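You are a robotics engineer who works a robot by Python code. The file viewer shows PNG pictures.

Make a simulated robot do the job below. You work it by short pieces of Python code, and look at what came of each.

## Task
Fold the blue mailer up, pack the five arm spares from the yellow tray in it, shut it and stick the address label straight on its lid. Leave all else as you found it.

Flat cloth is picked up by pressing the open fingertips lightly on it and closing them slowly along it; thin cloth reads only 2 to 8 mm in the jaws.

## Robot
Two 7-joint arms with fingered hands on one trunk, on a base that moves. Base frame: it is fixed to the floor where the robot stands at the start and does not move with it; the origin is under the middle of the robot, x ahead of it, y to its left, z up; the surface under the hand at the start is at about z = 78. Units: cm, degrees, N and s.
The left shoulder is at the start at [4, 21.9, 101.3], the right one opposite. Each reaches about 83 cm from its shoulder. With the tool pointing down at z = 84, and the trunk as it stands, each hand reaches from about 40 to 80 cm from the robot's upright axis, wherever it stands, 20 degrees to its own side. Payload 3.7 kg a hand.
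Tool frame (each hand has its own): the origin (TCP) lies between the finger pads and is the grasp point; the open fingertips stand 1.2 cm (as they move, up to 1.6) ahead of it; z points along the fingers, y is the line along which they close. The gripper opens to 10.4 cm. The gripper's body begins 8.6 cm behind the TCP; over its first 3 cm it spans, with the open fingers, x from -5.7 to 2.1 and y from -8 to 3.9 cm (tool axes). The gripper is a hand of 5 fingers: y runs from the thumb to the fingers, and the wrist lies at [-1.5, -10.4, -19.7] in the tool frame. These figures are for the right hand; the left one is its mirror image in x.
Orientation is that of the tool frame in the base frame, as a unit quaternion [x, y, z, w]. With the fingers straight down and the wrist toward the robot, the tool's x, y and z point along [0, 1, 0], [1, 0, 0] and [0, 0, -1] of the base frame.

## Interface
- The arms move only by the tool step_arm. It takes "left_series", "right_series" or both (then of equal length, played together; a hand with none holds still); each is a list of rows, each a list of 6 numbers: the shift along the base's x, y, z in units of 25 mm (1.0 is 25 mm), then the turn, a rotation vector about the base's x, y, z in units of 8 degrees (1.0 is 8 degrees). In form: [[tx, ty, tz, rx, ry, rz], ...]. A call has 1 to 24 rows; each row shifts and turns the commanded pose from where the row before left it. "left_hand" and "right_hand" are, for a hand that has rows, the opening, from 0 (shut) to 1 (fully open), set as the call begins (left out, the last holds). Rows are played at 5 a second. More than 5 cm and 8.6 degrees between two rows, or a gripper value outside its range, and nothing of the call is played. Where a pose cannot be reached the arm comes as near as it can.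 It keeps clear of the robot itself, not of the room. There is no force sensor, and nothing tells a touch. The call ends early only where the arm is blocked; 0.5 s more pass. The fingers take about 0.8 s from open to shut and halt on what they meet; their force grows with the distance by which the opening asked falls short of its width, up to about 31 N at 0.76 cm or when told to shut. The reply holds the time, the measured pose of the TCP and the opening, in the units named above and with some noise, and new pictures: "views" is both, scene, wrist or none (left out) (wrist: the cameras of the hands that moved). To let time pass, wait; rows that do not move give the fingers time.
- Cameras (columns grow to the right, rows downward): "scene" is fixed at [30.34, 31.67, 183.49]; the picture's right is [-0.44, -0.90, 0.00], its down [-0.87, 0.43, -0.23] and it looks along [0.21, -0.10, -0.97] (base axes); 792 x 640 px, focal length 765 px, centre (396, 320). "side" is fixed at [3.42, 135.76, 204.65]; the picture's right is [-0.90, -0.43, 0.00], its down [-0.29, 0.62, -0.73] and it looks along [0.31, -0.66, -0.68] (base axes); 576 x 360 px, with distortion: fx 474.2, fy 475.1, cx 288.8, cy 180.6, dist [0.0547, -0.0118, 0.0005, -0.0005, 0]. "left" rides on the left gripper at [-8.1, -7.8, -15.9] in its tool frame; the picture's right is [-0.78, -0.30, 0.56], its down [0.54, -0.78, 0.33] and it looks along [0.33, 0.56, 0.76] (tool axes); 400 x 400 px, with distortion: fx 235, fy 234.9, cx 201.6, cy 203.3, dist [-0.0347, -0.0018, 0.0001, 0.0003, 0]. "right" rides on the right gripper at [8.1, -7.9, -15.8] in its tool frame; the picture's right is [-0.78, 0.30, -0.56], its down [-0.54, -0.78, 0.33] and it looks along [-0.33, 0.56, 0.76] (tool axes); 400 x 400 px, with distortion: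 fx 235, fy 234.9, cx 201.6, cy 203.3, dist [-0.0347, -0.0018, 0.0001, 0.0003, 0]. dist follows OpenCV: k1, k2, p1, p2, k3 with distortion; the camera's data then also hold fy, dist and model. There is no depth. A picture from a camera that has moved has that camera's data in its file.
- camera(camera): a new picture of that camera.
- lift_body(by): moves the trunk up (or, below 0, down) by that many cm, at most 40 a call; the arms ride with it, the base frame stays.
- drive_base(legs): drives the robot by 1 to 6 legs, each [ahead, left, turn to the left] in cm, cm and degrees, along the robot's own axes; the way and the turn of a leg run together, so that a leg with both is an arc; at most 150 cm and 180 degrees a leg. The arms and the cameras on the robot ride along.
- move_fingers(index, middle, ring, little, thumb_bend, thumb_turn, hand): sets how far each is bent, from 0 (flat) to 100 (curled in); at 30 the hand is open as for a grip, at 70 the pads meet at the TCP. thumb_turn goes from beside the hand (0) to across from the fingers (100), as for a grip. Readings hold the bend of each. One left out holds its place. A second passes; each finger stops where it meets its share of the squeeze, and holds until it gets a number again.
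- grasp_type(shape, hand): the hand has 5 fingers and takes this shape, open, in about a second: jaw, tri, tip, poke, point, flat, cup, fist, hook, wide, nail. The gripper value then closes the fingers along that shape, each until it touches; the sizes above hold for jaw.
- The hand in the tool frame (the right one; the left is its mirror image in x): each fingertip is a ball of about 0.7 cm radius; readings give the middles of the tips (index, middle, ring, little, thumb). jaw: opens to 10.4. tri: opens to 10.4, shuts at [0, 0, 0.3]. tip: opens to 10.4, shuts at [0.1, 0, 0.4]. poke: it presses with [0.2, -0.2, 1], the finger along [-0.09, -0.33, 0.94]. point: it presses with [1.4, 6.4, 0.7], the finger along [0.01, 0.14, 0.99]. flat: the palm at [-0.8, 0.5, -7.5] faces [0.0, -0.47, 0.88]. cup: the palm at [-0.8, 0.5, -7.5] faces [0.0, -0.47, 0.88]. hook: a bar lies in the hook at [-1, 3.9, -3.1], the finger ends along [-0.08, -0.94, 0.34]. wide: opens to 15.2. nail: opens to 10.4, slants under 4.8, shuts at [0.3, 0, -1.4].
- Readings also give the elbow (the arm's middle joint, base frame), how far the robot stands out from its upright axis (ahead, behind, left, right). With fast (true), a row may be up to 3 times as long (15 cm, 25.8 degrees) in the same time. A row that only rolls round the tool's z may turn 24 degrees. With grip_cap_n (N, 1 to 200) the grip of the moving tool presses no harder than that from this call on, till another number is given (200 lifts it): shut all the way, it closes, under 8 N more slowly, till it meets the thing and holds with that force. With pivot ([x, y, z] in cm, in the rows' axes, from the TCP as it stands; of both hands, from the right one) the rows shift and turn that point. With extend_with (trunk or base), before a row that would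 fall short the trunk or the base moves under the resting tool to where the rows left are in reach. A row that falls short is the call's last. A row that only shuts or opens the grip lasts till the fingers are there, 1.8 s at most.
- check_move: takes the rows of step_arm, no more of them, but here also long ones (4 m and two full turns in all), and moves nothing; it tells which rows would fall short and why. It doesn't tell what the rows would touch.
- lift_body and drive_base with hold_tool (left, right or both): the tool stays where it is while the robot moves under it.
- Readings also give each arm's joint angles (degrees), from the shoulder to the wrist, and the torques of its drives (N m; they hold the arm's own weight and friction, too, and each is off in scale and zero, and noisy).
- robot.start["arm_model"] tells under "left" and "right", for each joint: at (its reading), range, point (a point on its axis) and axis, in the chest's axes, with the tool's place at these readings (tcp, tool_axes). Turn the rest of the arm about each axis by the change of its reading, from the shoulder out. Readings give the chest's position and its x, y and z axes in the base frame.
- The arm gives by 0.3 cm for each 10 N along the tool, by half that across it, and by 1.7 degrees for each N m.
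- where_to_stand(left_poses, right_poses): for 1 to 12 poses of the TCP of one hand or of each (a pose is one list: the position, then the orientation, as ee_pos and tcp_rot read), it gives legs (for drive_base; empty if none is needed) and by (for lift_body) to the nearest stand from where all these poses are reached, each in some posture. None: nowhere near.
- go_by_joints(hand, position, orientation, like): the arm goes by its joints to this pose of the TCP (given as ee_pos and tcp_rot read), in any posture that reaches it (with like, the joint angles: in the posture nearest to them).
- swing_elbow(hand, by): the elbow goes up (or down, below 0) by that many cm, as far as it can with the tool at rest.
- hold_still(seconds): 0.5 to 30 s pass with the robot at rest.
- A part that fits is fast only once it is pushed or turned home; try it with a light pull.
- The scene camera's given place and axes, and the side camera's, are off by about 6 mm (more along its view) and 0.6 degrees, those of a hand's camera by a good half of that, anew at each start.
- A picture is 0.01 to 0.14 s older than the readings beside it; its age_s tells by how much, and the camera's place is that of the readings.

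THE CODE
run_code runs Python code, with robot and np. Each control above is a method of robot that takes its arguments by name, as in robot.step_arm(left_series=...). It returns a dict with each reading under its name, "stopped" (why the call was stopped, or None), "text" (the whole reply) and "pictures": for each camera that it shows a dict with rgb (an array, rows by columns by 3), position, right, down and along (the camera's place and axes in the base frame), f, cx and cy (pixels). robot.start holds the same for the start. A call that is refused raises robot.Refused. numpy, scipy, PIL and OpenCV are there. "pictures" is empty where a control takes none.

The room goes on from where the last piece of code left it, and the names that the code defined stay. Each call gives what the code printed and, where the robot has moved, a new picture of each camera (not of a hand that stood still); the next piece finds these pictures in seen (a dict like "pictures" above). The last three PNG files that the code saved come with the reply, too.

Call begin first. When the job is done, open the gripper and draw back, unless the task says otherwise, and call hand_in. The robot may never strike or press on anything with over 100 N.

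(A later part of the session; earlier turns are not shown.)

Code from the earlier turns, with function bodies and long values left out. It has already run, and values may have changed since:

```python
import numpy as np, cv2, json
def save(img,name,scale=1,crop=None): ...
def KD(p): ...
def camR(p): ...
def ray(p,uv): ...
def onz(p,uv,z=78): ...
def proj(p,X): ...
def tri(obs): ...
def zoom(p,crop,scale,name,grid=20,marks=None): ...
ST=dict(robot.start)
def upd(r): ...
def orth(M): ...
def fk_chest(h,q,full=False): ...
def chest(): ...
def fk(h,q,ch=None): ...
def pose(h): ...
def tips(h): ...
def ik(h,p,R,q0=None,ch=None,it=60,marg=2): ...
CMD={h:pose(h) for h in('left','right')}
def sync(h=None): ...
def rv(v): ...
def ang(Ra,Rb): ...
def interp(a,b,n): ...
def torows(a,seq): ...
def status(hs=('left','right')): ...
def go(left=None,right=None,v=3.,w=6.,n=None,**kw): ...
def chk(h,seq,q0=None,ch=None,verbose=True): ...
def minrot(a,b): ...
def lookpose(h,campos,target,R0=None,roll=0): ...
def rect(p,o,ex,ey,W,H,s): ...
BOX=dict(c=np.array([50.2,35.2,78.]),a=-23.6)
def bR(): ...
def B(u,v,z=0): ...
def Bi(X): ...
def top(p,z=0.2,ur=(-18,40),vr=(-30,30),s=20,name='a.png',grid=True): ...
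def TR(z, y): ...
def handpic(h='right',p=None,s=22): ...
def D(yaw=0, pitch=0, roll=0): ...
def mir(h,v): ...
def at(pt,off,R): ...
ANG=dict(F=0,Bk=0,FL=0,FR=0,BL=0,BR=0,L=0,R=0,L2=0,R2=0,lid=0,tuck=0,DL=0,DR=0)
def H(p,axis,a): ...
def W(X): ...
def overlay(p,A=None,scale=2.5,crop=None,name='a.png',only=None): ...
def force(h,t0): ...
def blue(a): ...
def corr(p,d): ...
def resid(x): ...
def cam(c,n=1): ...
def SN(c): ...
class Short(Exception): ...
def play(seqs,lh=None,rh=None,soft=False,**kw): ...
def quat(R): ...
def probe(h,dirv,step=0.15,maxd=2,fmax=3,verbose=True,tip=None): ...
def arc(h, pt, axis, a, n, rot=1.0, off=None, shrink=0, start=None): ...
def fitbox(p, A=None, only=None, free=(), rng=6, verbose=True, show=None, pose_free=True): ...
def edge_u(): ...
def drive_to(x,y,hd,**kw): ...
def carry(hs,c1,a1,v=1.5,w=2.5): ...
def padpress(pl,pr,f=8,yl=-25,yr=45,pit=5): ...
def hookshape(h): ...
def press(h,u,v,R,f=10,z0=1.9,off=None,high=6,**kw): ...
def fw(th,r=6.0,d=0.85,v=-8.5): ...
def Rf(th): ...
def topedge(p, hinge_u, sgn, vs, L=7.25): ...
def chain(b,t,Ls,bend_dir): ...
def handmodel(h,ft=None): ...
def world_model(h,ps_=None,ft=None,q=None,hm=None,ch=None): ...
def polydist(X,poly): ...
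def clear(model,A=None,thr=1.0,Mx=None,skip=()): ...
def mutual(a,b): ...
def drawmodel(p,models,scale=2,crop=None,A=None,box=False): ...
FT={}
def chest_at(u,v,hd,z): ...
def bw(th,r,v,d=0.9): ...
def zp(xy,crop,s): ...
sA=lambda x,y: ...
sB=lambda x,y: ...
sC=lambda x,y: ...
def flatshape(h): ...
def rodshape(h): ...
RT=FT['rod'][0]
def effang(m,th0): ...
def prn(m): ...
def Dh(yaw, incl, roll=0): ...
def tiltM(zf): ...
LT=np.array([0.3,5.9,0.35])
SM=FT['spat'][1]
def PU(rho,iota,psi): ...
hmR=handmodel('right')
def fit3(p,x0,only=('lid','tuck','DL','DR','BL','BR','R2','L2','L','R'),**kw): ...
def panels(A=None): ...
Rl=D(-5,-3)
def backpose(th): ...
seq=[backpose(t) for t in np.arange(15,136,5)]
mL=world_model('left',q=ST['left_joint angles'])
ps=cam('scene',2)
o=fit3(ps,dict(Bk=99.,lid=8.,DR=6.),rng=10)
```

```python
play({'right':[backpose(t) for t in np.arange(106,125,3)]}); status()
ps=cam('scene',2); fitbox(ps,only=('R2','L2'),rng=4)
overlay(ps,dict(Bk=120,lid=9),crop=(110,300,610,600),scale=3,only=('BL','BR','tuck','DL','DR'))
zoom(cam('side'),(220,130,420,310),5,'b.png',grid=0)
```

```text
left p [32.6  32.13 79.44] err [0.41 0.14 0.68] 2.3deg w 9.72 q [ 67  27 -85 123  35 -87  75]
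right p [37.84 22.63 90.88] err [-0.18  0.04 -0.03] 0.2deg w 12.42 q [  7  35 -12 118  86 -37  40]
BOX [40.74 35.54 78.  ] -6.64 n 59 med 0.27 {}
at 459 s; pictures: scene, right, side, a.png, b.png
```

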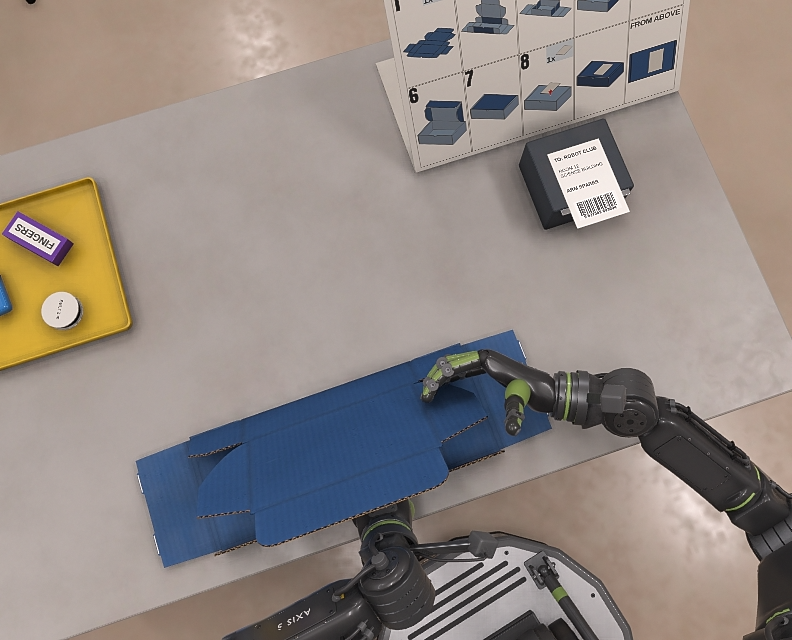

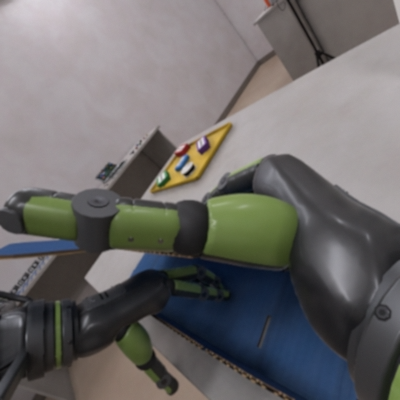

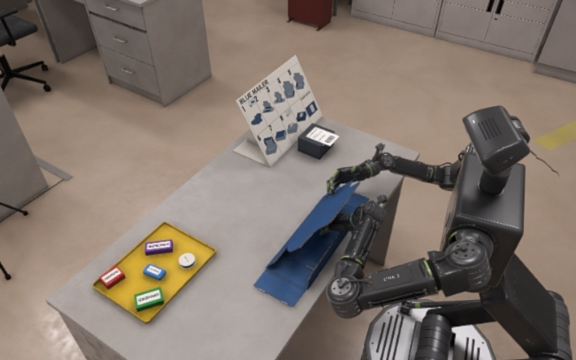

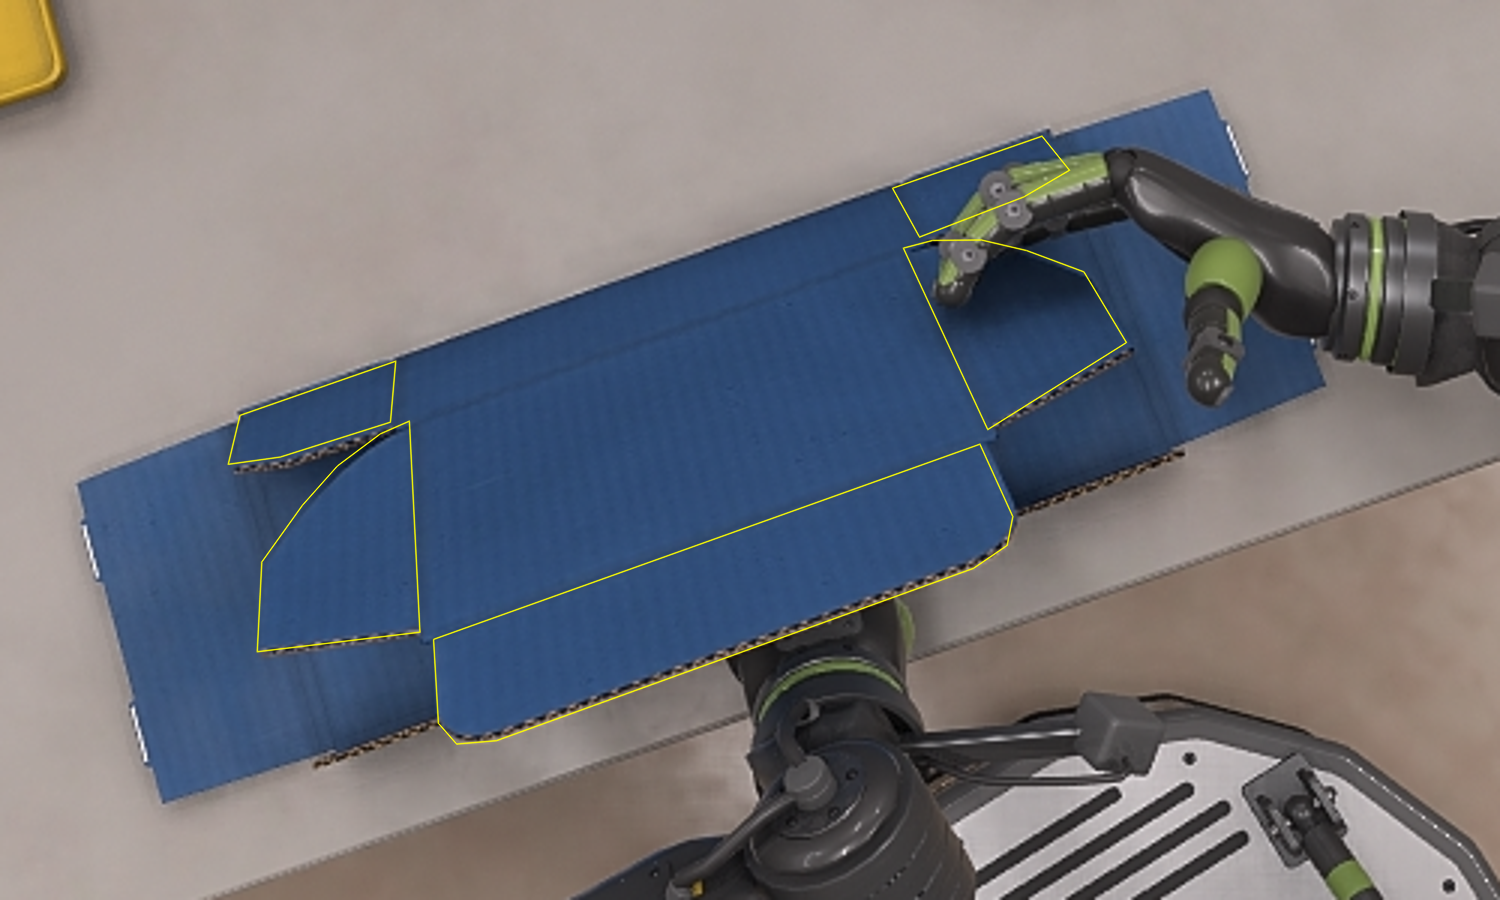

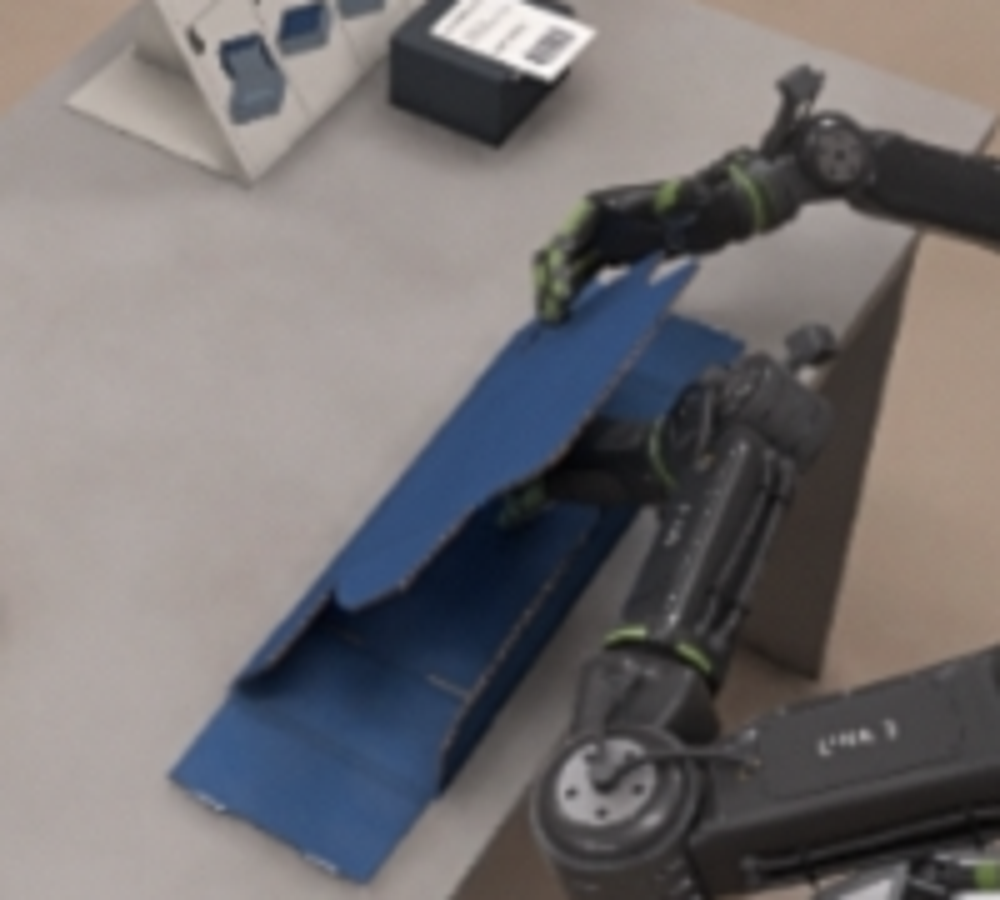

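```python
play({'right':[backpose(126)]*3}); play({'right':[backpose(t) for t in np.arange(121,75,-5)]})
go(right=(CMD['right'][0]+bR()@[0,-11,3],None),v=2); status()
ps=cam('scene',2); fitbox(ps,only=('R2','L2'),rng=4)
overlay(ps,dict(Bk=90,lid=0),crop=(110,250,610,600),scale=3,only=('BL','BR','tuck','DL','DR'))
overlay(cam('right'),dict(Bk=90,lid=0),scale=2.2,name='b.png')
```

```text
left p [32.6  32.13 79.57] err [0.41 0.14 0.81] 2.4deg w 9.72 q [ 67  27 -85 123  35 -87  75]
right p [48.07 10.94 95.8 ] err [-0.    0.1  -0.11] 0.1deg w 12.42 q [ 24  43  -4 103  85 -56  66]
BOX [40.73 35.53 78.  ] -6.64 n 61 med 0.29 {}
at 469 s; pictures: scene, right, side, a.png, b.png
```

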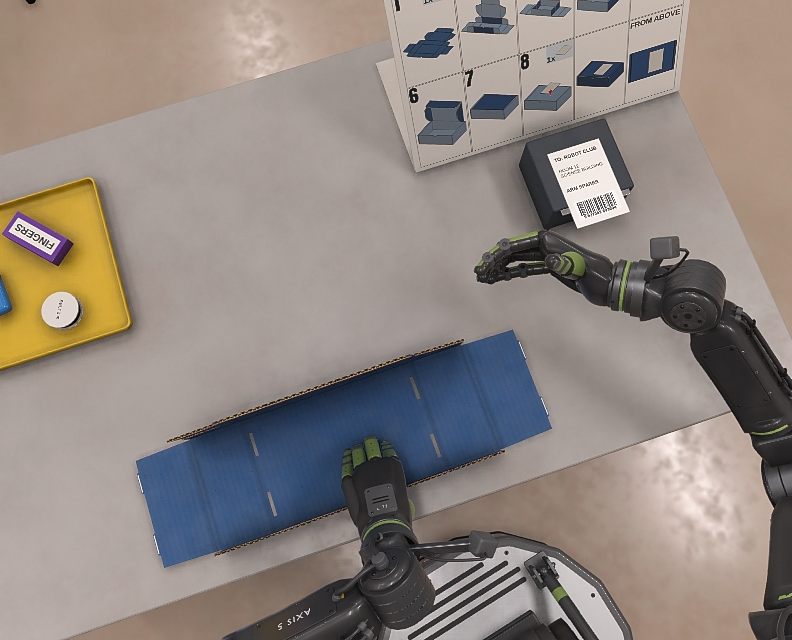

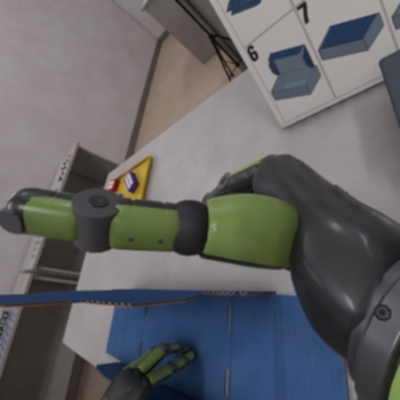

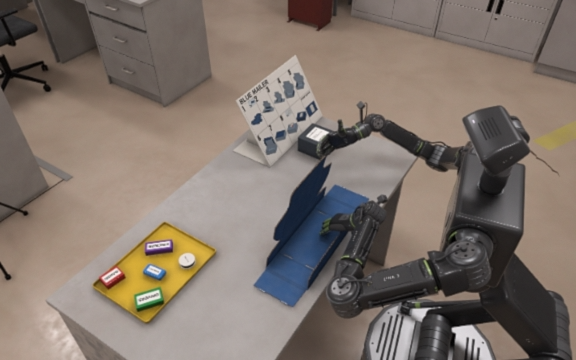

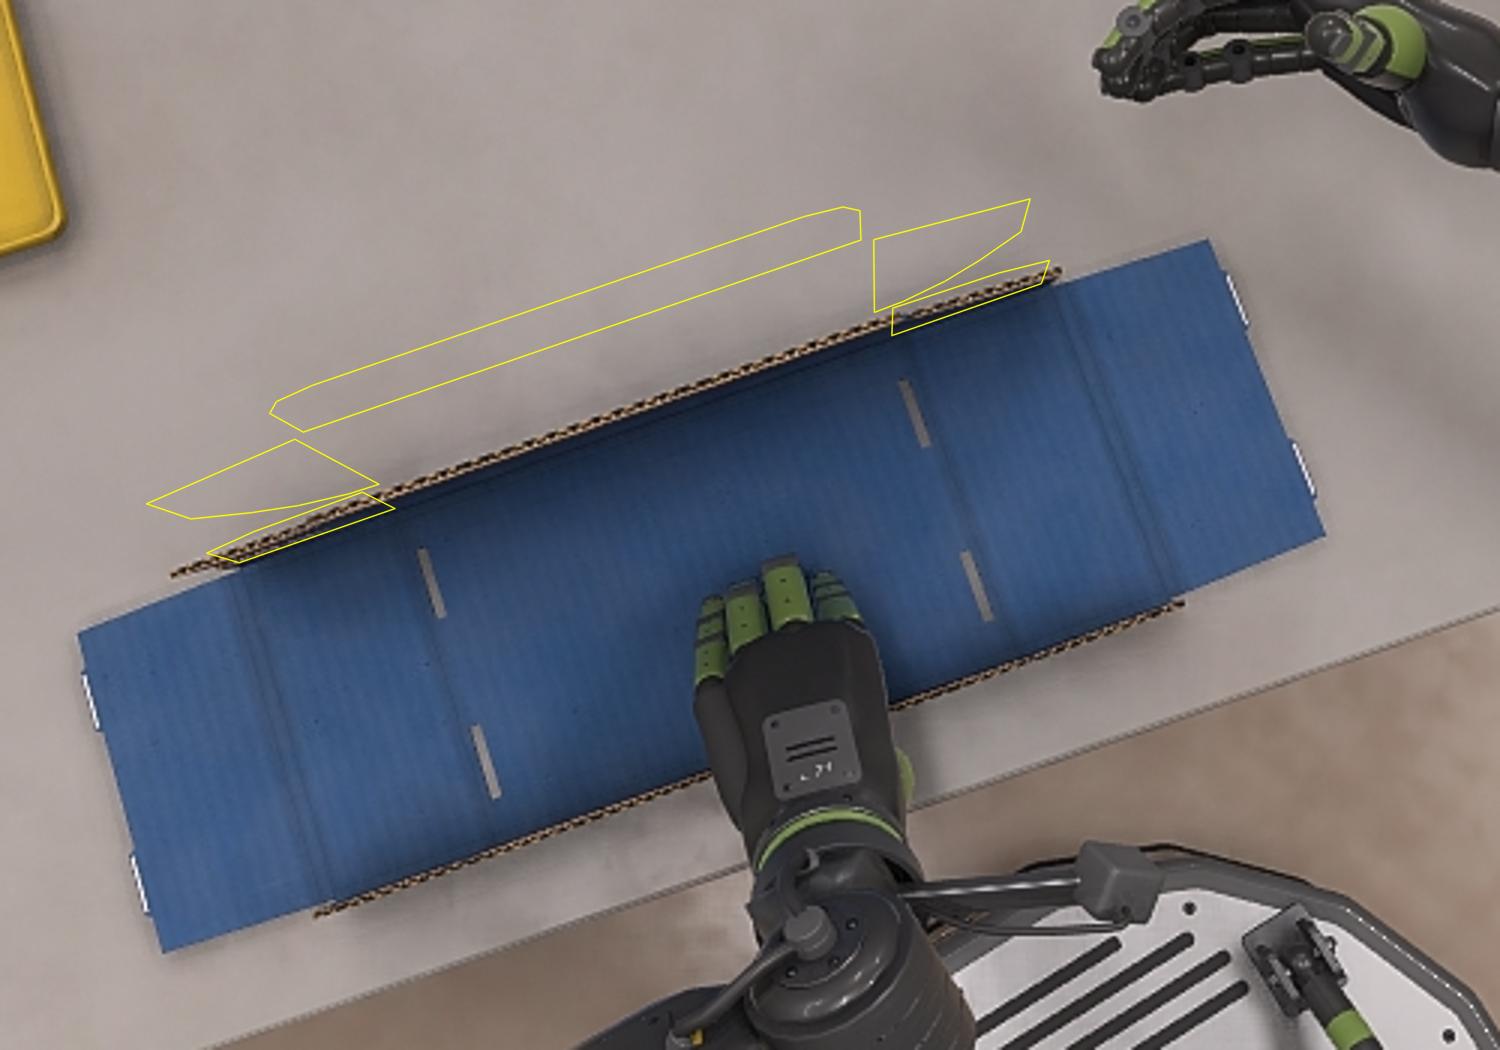

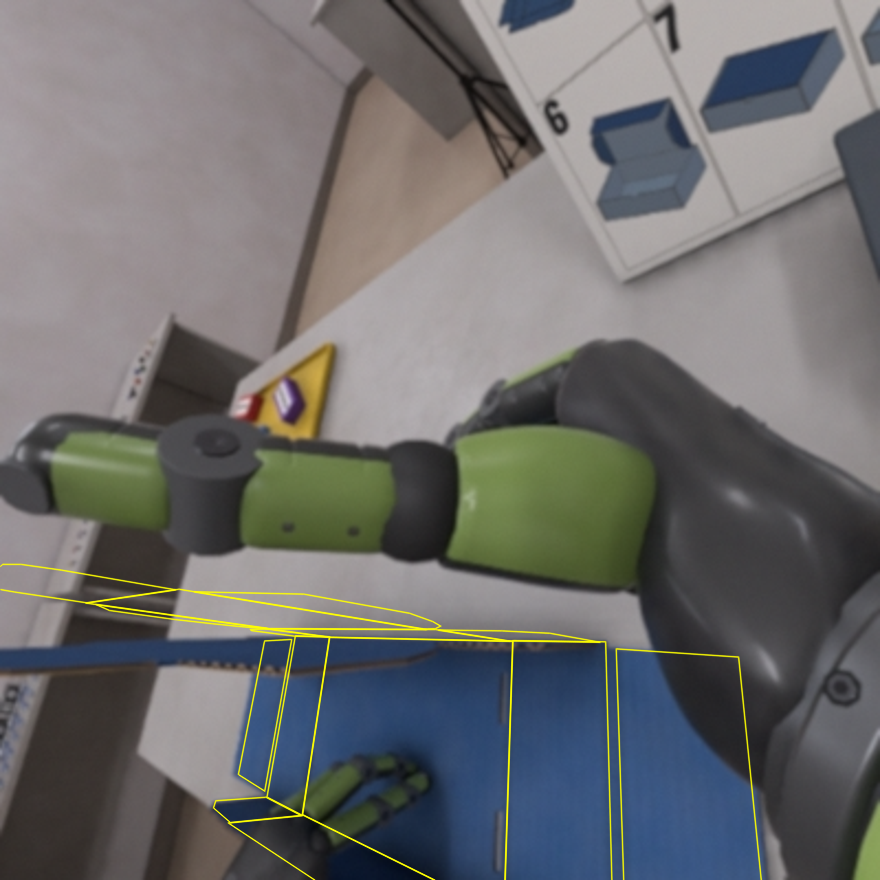

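```python
ANG.update(Bk=97,lid=2)
upd(robot.move_fingers(index=38,middle=38,ring=80,little=80,thumb_bend=10,thumb_turn=10,hand='right')); upd(robot.hold_still(seconds=0.5)); FT['two']=np.array(ST['right_fingertips']); hmR=handmodel('right'); print(FT['two']); SM=FT['two'][1]
def pushback(th,v=-9.5): return at(bw(th,12.5,v,-0.9),SM,PU(min(th,92),12,28))
mL=world_model('left',q=ST['left_joint angles'])
w1=at(bw(115,13,-24,-0.9),SM,PU(90,10,10)); w0=at(bw(85,14,-24,-0.9),SM,PU(85,10,5))
seq=interp(CMD['right'],w0,2)+interp(w0,w1,3)+interp(w1,pushback(110),4)
q=np.array(ST['right_joint angles'])
for t in seq:
    q,e=ik('right',*t,q); m=world_model('right',t,hm=hmR,q=q); print('%.2f'%e,clear(m,None,1.2),mutual(m,mL),prn(m))
for th in (97,80,65,55):
    t=pushback(th); q,e=ik('right',*t,q); m=world_model('right',t,hm=hmR,q=q); print(th,'%.2f'%e,clear(m,dict(Bk=th,lid=0),0.8),mutual(m,mL),prn(m))
```

```text
[[ 0.56  4.9   0.43]
 [-1.12  4.84  0.4 ]
 [-2.51 -1.24 -1.97]
 [-4.1  -0.28 -1.94]
 [10.36 -4.9  -7.52]]
0.01 {} (21.4, 'ring3', 'palm') 11.0
0.01 {} (19.9, 'ring3', 'palm') 13.2
0.00 {} (18.9, 'ring3', 'palm') 14.3
0.00 {} (17.4, 'thumb3', 'camera') 15.5
0.00 {} (15.5, 'thumb3', 'camera') 17.1
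0.00 {} (11.5, 'thumb3', 'camera') 19.3
0.00 {} (8.0, 'thumb3', 'camera') 21.9
0.02 {} (5.3, 'thumb2', 'camera') 24.8
0.02 {} (1.2, 'camera', 'camera') 28.0
97 0.00 {'lid:index3': -0.2, 'lid:middle2': -0.1, 'DR:middle2': -0.1, 'lid:middle3': 0.0, 'DR:middle3': 0.0, 'lid:index2': 0.3, 'DR:index2': 0.4, 'DR:index3': 0.4} (1.7, 'wrist', 'camera') 26.7
80 0.01 {'lid:index3': -0.0, 'lid:middle3': 0.0, 'lid:middle2': 0.1, 'DR:middle2': 0.1, 'DR:middle3': 0.2, 'lid:index2': 0.6, 'DR:index2': 0.6, 'DR:index3': 0.7} (0.7, 'wrist', 'camera') 25.1
65 0.00 {'lid:index3': 0.0, 'lid:middle3': 0.1, 'DR:middle2': 0.1, 'lid:middle2': 0.2, 'DR:middle3': 0.2, 'lid:index2': 0.6, 'DR:index2': 0.6, 'DR:index3': 0.6} (1.4, 'forearm', 'camera') 23.6
55 0.00 {'lid:index3': 0.0, 'lid:middle3': 0.1, 'DR:middle2': 0.1, 'lid:middle2': 0.2, 'DR:middle3': 0.2, 'DR:index3': 0.5, 'lid:index2': 0.6, 'DR:index2': 0.6} (1.9, 'forearm', 'camera') 22.6
at 473 s; pictures: scene, right, side
```

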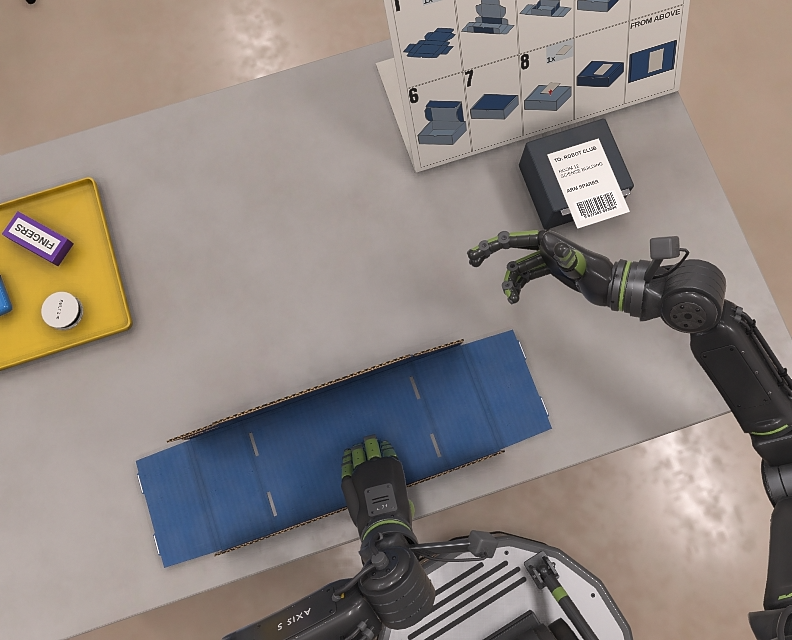

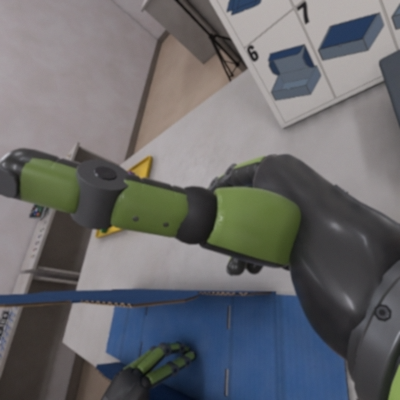

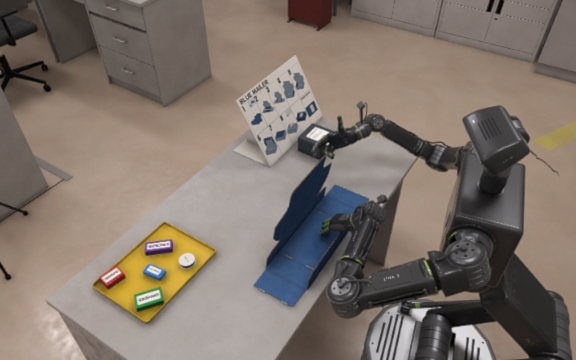

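```python
def holdfront(h,v,yaw=0,f=12,u=-2.0,pre=True):
    R=D(yaw,-3); o=mir(h,[-0.3,5.9,0.35])
    if pre: go(**{h:(CMD[h][0]+[0,0,1.8],None)},n=2)
    go(**{h:at(B(u,v,2.2),o,R)},v=1.5,w=4); go(**{h:at(B(u,v,1.45),o,R)},n=1)
    ok=probe(h,[0,0,-1],0.3,2.1,f,verbose=False); print('hold',h,ok,Bi(tips(h))[:3,2],Bi(CMD[h][0]+CMD[h][1]@o))
print(clear(world_model('left',at(B(-2,-1,1.1),LT,D(-15,-3))),None,1.5))
holdfront('left',-1,-15)
mL=world_model('left',q=ST['left_joint angles']); print(mutual(world_model('right',pushback(85),hm=hmR),mL))
play({'right':seq}); play({'right':[pushback(t) for t in np.arange(106,62,-3.5)]}); status()
pa=cam('scene'); print(fit3(pa,dict(Bk=68.,lid=-5.),rng=8))
play({'right':[pushback(t) for t in np.arange(70,111,5)]})
ps=cam('scene',2); fitbox(ps,only=('R2','L2'),rng=4)
overlay(ps,dict(Bk=90,lid=0),crop=(110,250,610,600),scale=3,only=('BL','BR','tuck','DL','DR'))
```

```text
{'base:middle3': 0.1, 'base:index3': 0.2, 'table:middle3': 0.3, 'table:index3': 0.4, 'base:ring3': 0.5, 'table:ring3': 0.7}
hold left True [1.14 1.03 1.48] [-2.   -1.    0.25]
(6.7, 'wrist', 'camera')
left p [33.08 36.71 79.51] err [0.02 0.05 0.6 ] 2.0deg w 9.73 q [ 68  38 -84 124  40 -75  61]
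right p [48.91 27.22 92.67] err [-0.09  0.13 -0.12] 0.2deg w 14.53 q [ 24  10 -24 118   2 -71 119]
BOX [40.73 35.38 78.  ] -6.63 n 197 med 0.53 {'Bk': 64.8, 'lid': -2.2}
{'Bk': 64.8, 'lid': -2.2}
BOX [40.72 35.47 78.  ] -6.66 n 68 med 0.48 {}
at 495 s; pictures: scene, right, left, side, a.png
```

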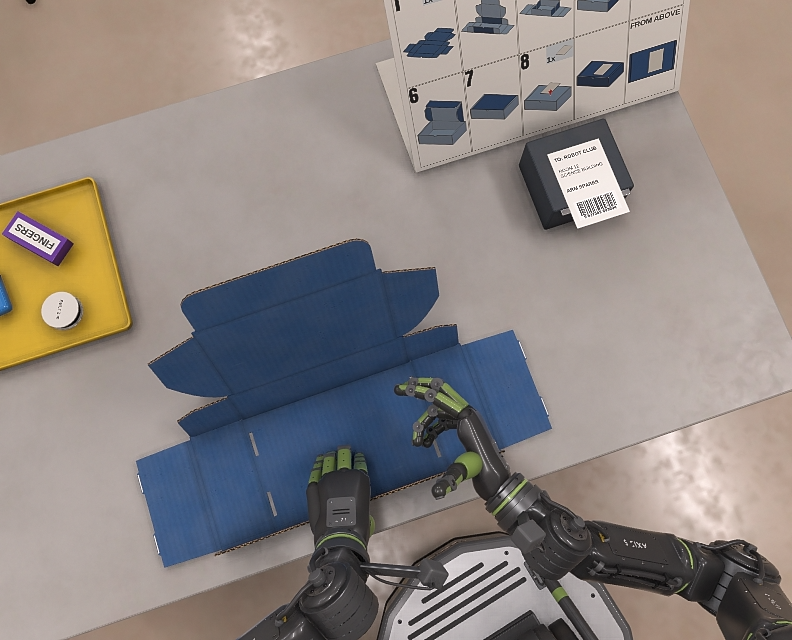

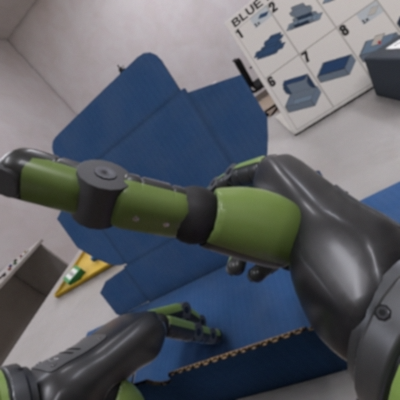

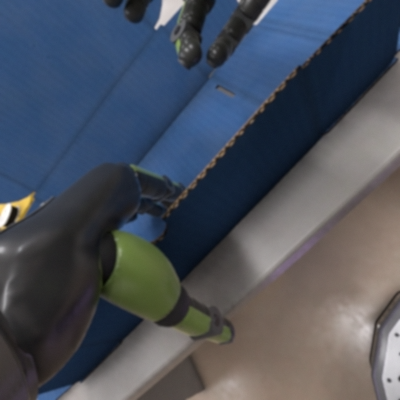

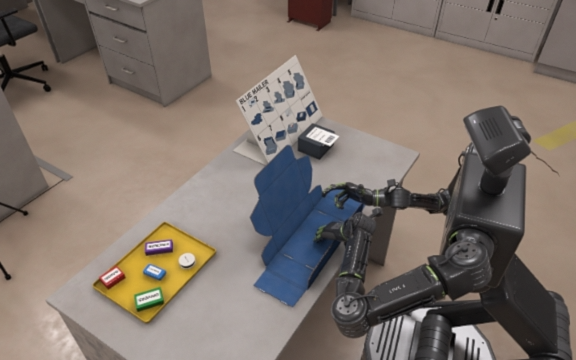

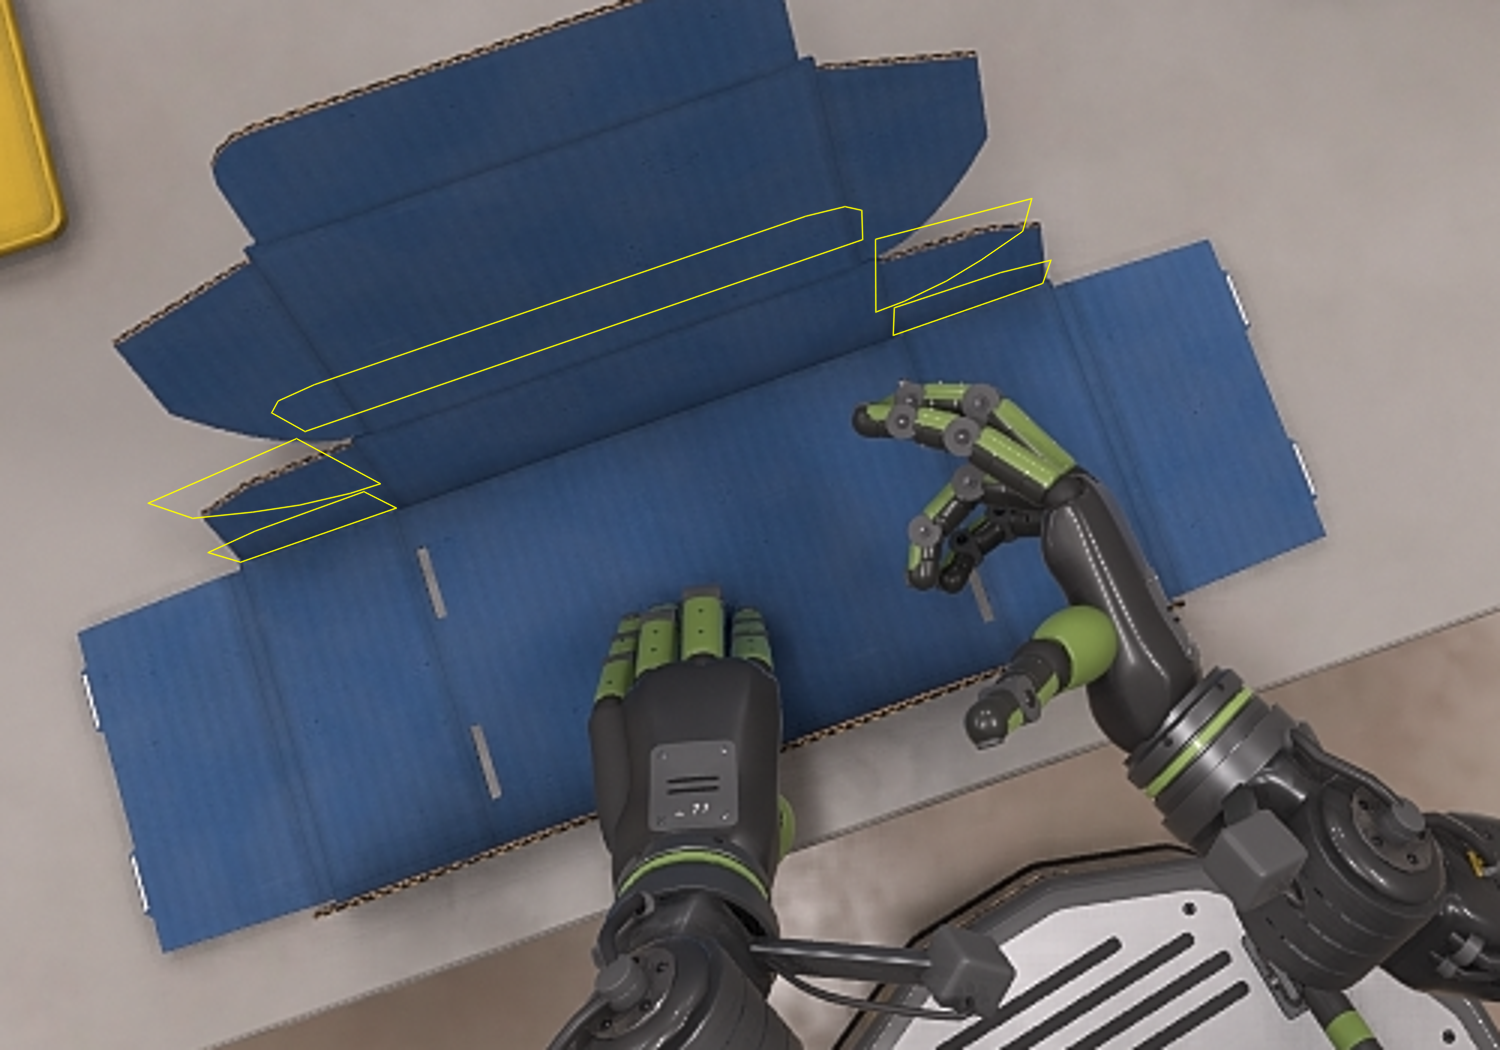

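```python
o=fit3(ps,dict(Bk=70.,lid=0.1),rng=8); ANG.update(o)
go(right=w1,v=2.5)
upd(robot.move_fingers(index=57,middle=57,ring=57,little=45,thumb_bend=10,thumb_turn=10,hand='right')); upd(robot.hold_still(seconds=0.5)); SM=np.array(ST['right_fingertips'][1]); hmR=handmodel('right')
b0=backpose(58); b1=(b0[0]+bR()@[0,-9,0],b0[1]); b2=(backpose(95)[0]+bR()@[0,-11,0],backpose(95)[1])
seq=interp(CMD['right'],b2,4)+interp(b2,b1,7)+interp(b1,b0,5)
cl=[(clear(world_model('right',t,hm=hmR),None,0.8),prn(world_model('right',t,hm=hmR))) for t in seq]; print(cl)
if not any(c[0] for c in cl):
    play({'right':seq}); play({'right':[backpose(t) for t in list(np.arange(61,117,3.5))+[116.5]*3]}); pa=cam('scene')
    play({'right':[backpose(t) for t in np.arange(112,70,-5)]}); go(right=(CMD['right'][0]+bR()@[0,-11,3],None),v=2)
    ps=cam('scene',2); fitbox(ps,only=('R2','L2'),rng=4)
    o=fit3(ps,dict(Bk=87.,lid=1.),rng=8,pose_free=False)
    overlay(ps,o,crop=(110,250,610,600),scale=3,only=('BL','BR','tuck','DL','DR'))
```

```text
BOX [40.71 35.37 78.  ] -6.67 n 219 med 0.62 {'Bk': 72.6, 'lid': -2.8}
[({}, 15.3), ({}, 13.4), ({}, 11.8), ({}, 9.9), ({}, 9.2), ({}, 8.6), ({}, 8.1), ({}, 7.7), ({}, 7.4), ({}, 7.2), ({}, 7.2), ({}, 8.7), ({}, 10.2), ({}, 11.8), ({}, 13.5), ({}, 14.4)]
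BOX [40.75 35.47 78.  ] -6.67 n 66 med 0.26 {}
BOX [40.75 35.38 78.  ] -6.67 n 199 med 0.51 {'Bk': 88.6, 'lid': -0.2}
at 519 s; pictures: scene, right, side, a.png
```

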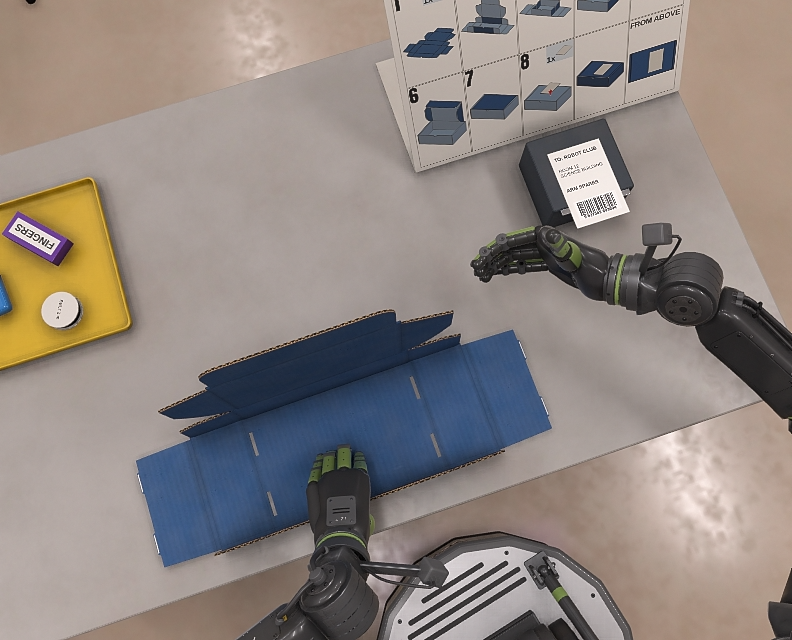

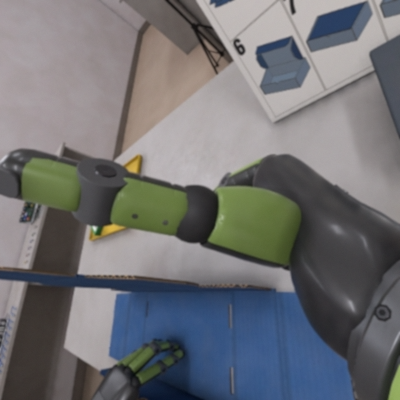

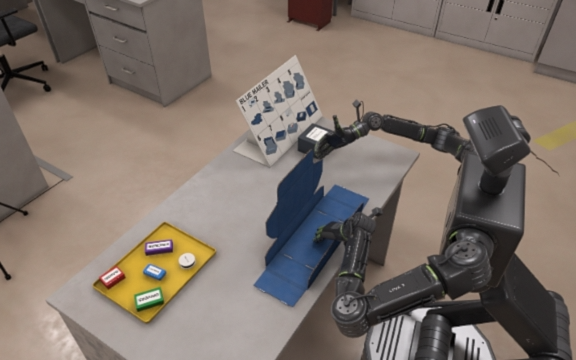

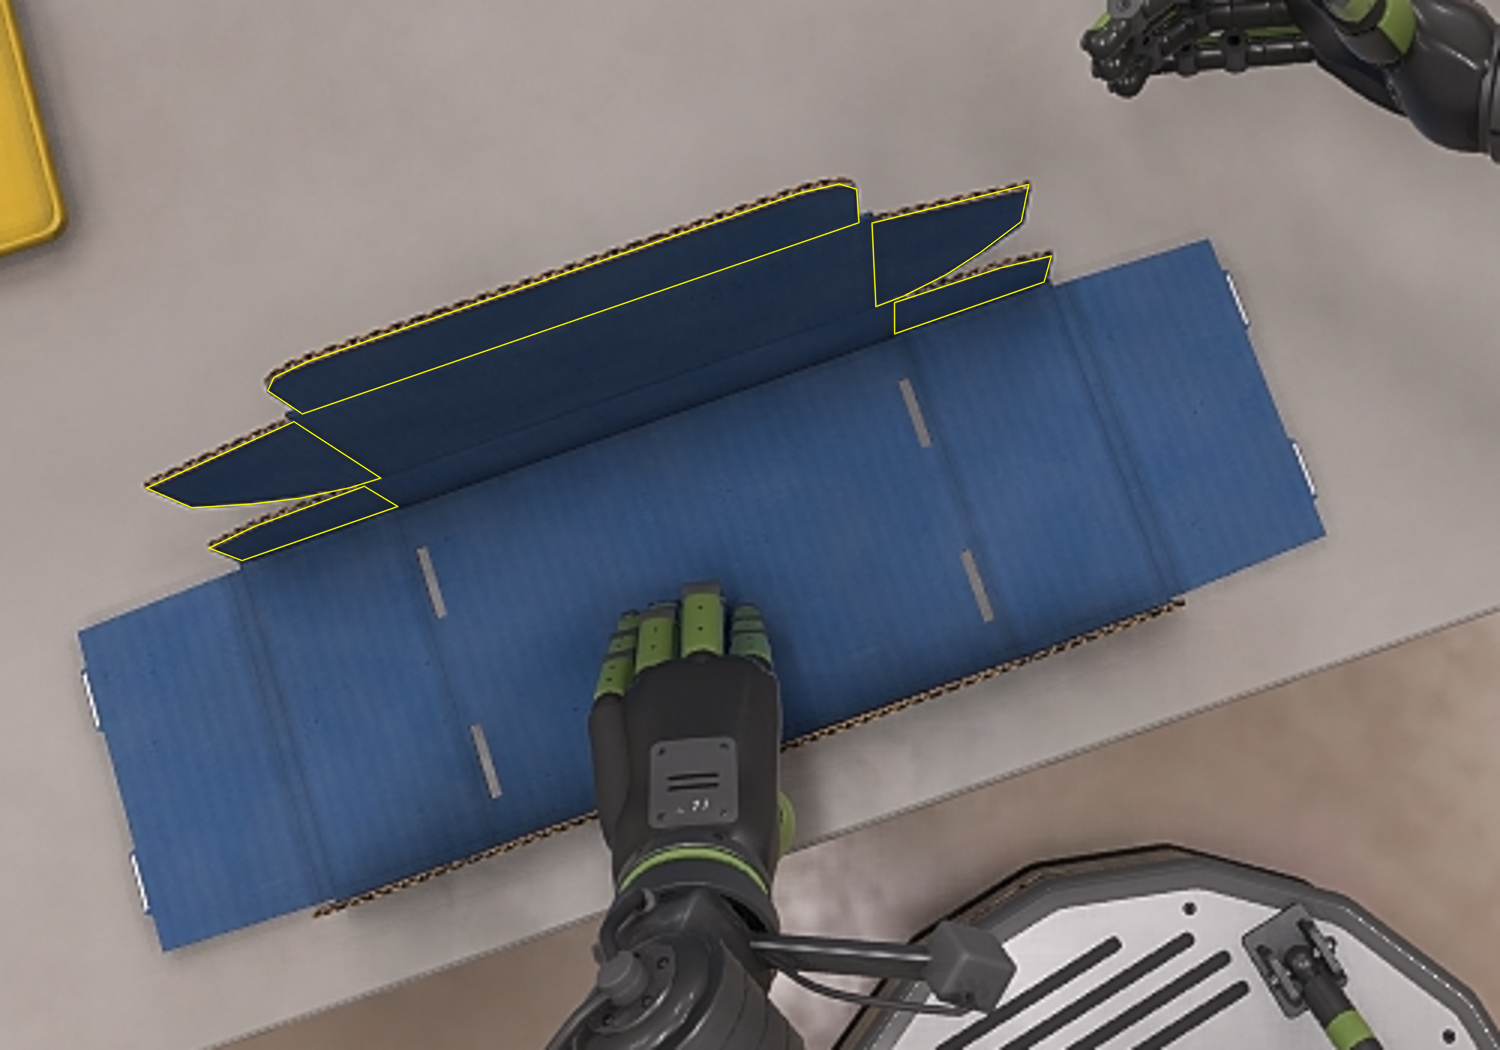

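```python
ANG.update(Bk=88.3,lid=0,F=88)
t=at(B(4,-28,16),RT,Dh(90,30)); go(right=(CMD['right'][0]+bR()@[-8,-4,4],None)); rodshape('right'); hmR=handmodel('right'); RT=np.array(ST['right_fingertips'][0]); go(right=t); status()
def earpose(h,front,ph,r=5.6,z=3.6,tip=None):
    s=1 if h=='left' else -1; f=-1 if front else 1; a=np.radians(ph); tip=np.array(ST[h+'_fingertips'][0]) if tip is None else tip
    d=np.array([-f*np.sin(a),s*np.cos(a)]); n=np.array([f*np.cos(a),s*np.sin(a)]); x=np.array([7.95*f+f*0.1,12.05*s])+r*d+0.85*n
    yaw=np.interp(ph,[0,130],[35,100] if front else [100,60])
    return at(B(x[0],x[1],z),tip,Dh(-s*yaw,36))
mL=world_model('left',q=ST['left_joint angles']); q=np.array(ST['right_joint angles'])
for front,nm in((False,'BR'),(True,'FR')):
    for ph in(-15,0,30,60,90,110,128):
        t=earpose('right',front,ph); q,e=ik('right',*t,q); m=world_model('right',t,hm=hmR,q=q)
        print(nm,ph,'%.2f'%e,q.round(),clear(m,{nm:max(ph,0),**({'BR':98} if front else {})},1.0),mutual(m,mL)[0],prn(m))
```

```text
right [0.0, 100.0, 100.0, 99.0, 98.0, 87.0] [[1.18, 9.61, -2.51], [-0.85, -0.71, -5.78], [-2.52, -0.98, -6.31], [-3.63, -1.0, -6.53], [1.78, 3.04, -2.71]]
left p [33.2  36.74 79.58] err [0.14 0.08 0.67] 2.1deg w 9.75 q [ 68  38 -83 124  40 -75  61]
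right p [41.7  -1.57 89.46] err [ 0.08  0.24 -0.17] 0.6deg w 5.12 q [ 42  53 -14  82 103 -97 -62]
BR -15 0.00 [ 58.  30. -33.  49.  86. -93. -83.] {} 18.5 4.3
BR 0 0.00 [ 54.  32. -32.  56.  87. -93. -80.] {'BR:index3': -0.0, 'BR:index2': 0.1} 18.0 4.3
BR 30 0.00 [ 42.  40. -27.  79.  88. -86. -63.] {'BR:index3': -0.0, 'BR:index2': 0.4} 16.2 6.9
BR 60 0.02 [ 32.  44. -25.  96.  83. -77. -46.] {'BR:index3': -0.0, 'BR:index2': 0.6} 13.6 11.3
BR 90 0.00 [ 27.  45. -26. 108.  74. -71. -28.] {'BR:index3': -0.0, 'BR:index2': 0.8} 10.7 15.7
BR 110 0.00 [ 26.  43. -28. 113.  65. -70. -17.] {'BR:index3': -0.0, 'BR:index2': 0.8} 9.0 18.2
BR 128 0.00 [ 26.  40. -30. 115.  57. -70.  -7.] {'BR:index3': -0.0, 'BR:index2': 0.8} 7.8 19.9
FR -15 5.65 [-12.  19.   2. 142.  37. -90.  -4.] {} 15.0 31.6
FR 0 4.73 [  -8.   -1.   11.  142.   29. -102.  -22.] {'FR:index3': -0.0, 'FR:index2': 0.5} 15.5 30.1
FR 30 0.00 [  -4.    5.   14.  141.   38. -103.  -30.] {'FR:index3': -0.0, 'FR:index2': 0.7} 14.6 24.6
FR 60 0.00 [   7.   10.   12.  127.   49. -105.  -38.] {'FR:index3': -0.0, 'FR:index2': 0.8} 12.5 20.5
FR 90 0.01 [  17.   13.    6.  112.   55. -107.  -48.] {'FR:index3': -0.0, 'FR:index2': 0.8} 9.8 17.5
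FR 110 0.00 [  24.   13.    1.  103.   59. -108.  -54.] {'FR:index3': -0.0, 'FR:index2': 0.8} 7.8 14.8
FR 128 0.00 [  29.   12.   -3.   96.   61. -110.  -60.] {'FR:index3': -0.0, 'FR:index2': 0.8} 6.2 13.6
at 532 s; pictures: scene, right, side
```

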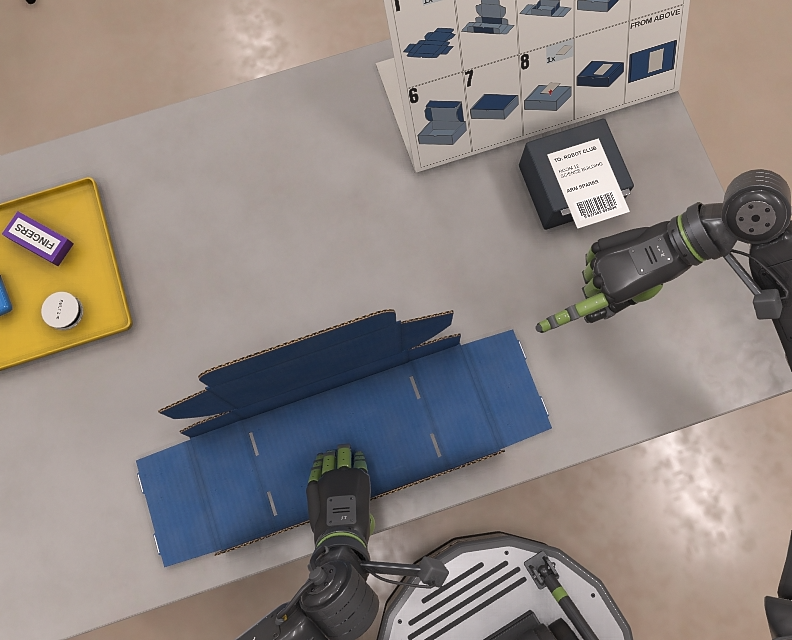

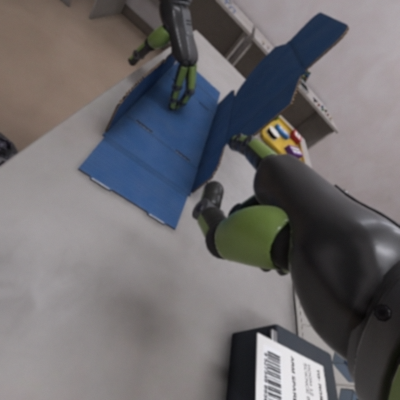

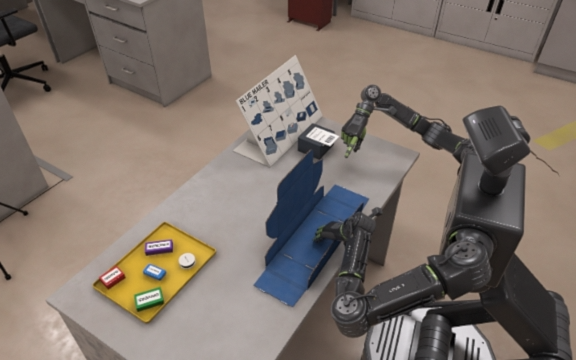

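```python
def earpose(h,front,ph,r=5.6,z=3.6,tip=None):
    s=1 if h=='left' else -1; f=-1 if front else 1; a=np.radians(ph); tip=np.array(ST[h+'_fingertips'][0]) if tip is None else tip
    d=np.array([-f*np.sin(a),s*np.cos(a)]); n=np.array([f*np.cos(a),s*np.sin(a)]); x=np.array([7.95*f+f*0.1,12.05*s])+r*d+0.85*n
    yaw=np.interp(ph,[0,130],[62,98] if front else [100,60])
    return at(B(x[0],x[1],z),tip,Dh(-s*yaw,36))
def path(h,ws,v=2.,w=5.):
    a=CMD[h]; out=[]
    for b in ws:
        n=max(1,int(np.ceil(max(np.linalg.norm(b[0]-a[0])/v,ang(b[1],a[1])/w)))); out+=interp(a,b,n); a=b
    return out
def sh(t,du=0,dv=0,dz=0): return (t[0]+bR()@np.array([du,dv,dz],float),t[1])
def vet(h,seq,A=None,thr=0.5,skip=(),show=True,ft=None):
    o='left' if h=='right' else 'right'; mo=world_model(o,q=ST[o+'_joint angles']); hm=handmodel(h,ft); q=np.array(ST[h+'_joint angles']); worst={}; mm=(99,); pp=99; ee=0
    for t in seq:
        q,e=ik(h,*t,q); ee=max(ee,e); m=world_model(h,t,hm=hm,q=q)
        for k,v in clear(m,A,thr,skip=skip).items(): worst[k]=min(worst.get(k,9),v)
        mm=min(mm,mutual(m,mo)); pp=min(pp,prn(m))
    if show: print('vet',h,'ik %.2f'%ee,worst,'other',mm,'printer',pp)
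    return ee<0.3 and not worst and mm[0]>1.5 and pp>1.5
def move(h,ws,v=2.,w=5.,A=None,thr=0.4,skip=(),force_=False,**kw):
    seq=path(h,ws,v,w)
    if not vet(h,seq,A,thr,skip) and not force_: raise Short('path not clear')
    return play({h:seq},**kw)
e0=earpose('right',False,-13)
move('right',[sh(e0,0,-6,5),e0])
play({'right':[earpose('right',False,p,tip=RT) for p in list(np.arange(-6,127,6))+[126]*2]}); pa=cam('scene')
play({'right':[earpose('right',False,p,tip=RT) for p in np.arange(118,69,-8)]}); go(right=sh(CMD['right'],-2,-5,3))
ps=cam('scene',2); fitbox(ps,only=('R2','L2'),rng=4)
save(np.hstack([overlay(pa,dict(BR=126),crop=(340,290,560,480),scale=3.5,only=('BR','tuck'),name=None),overlay(ps,dict(BR=95),crop=(340,290,560,480),scale=3.5,only=('BR','tuck'),name=None)]),'a.png')
```

```text
vet right ik 0.00 {} other (18.5, 'index3', 'index2') printer 4.3
BOX [40.78 35.47 78.  ] -6.66 n 60 med 0.31 {}
at 548 s; pictures: scene, right, side, a.png
```

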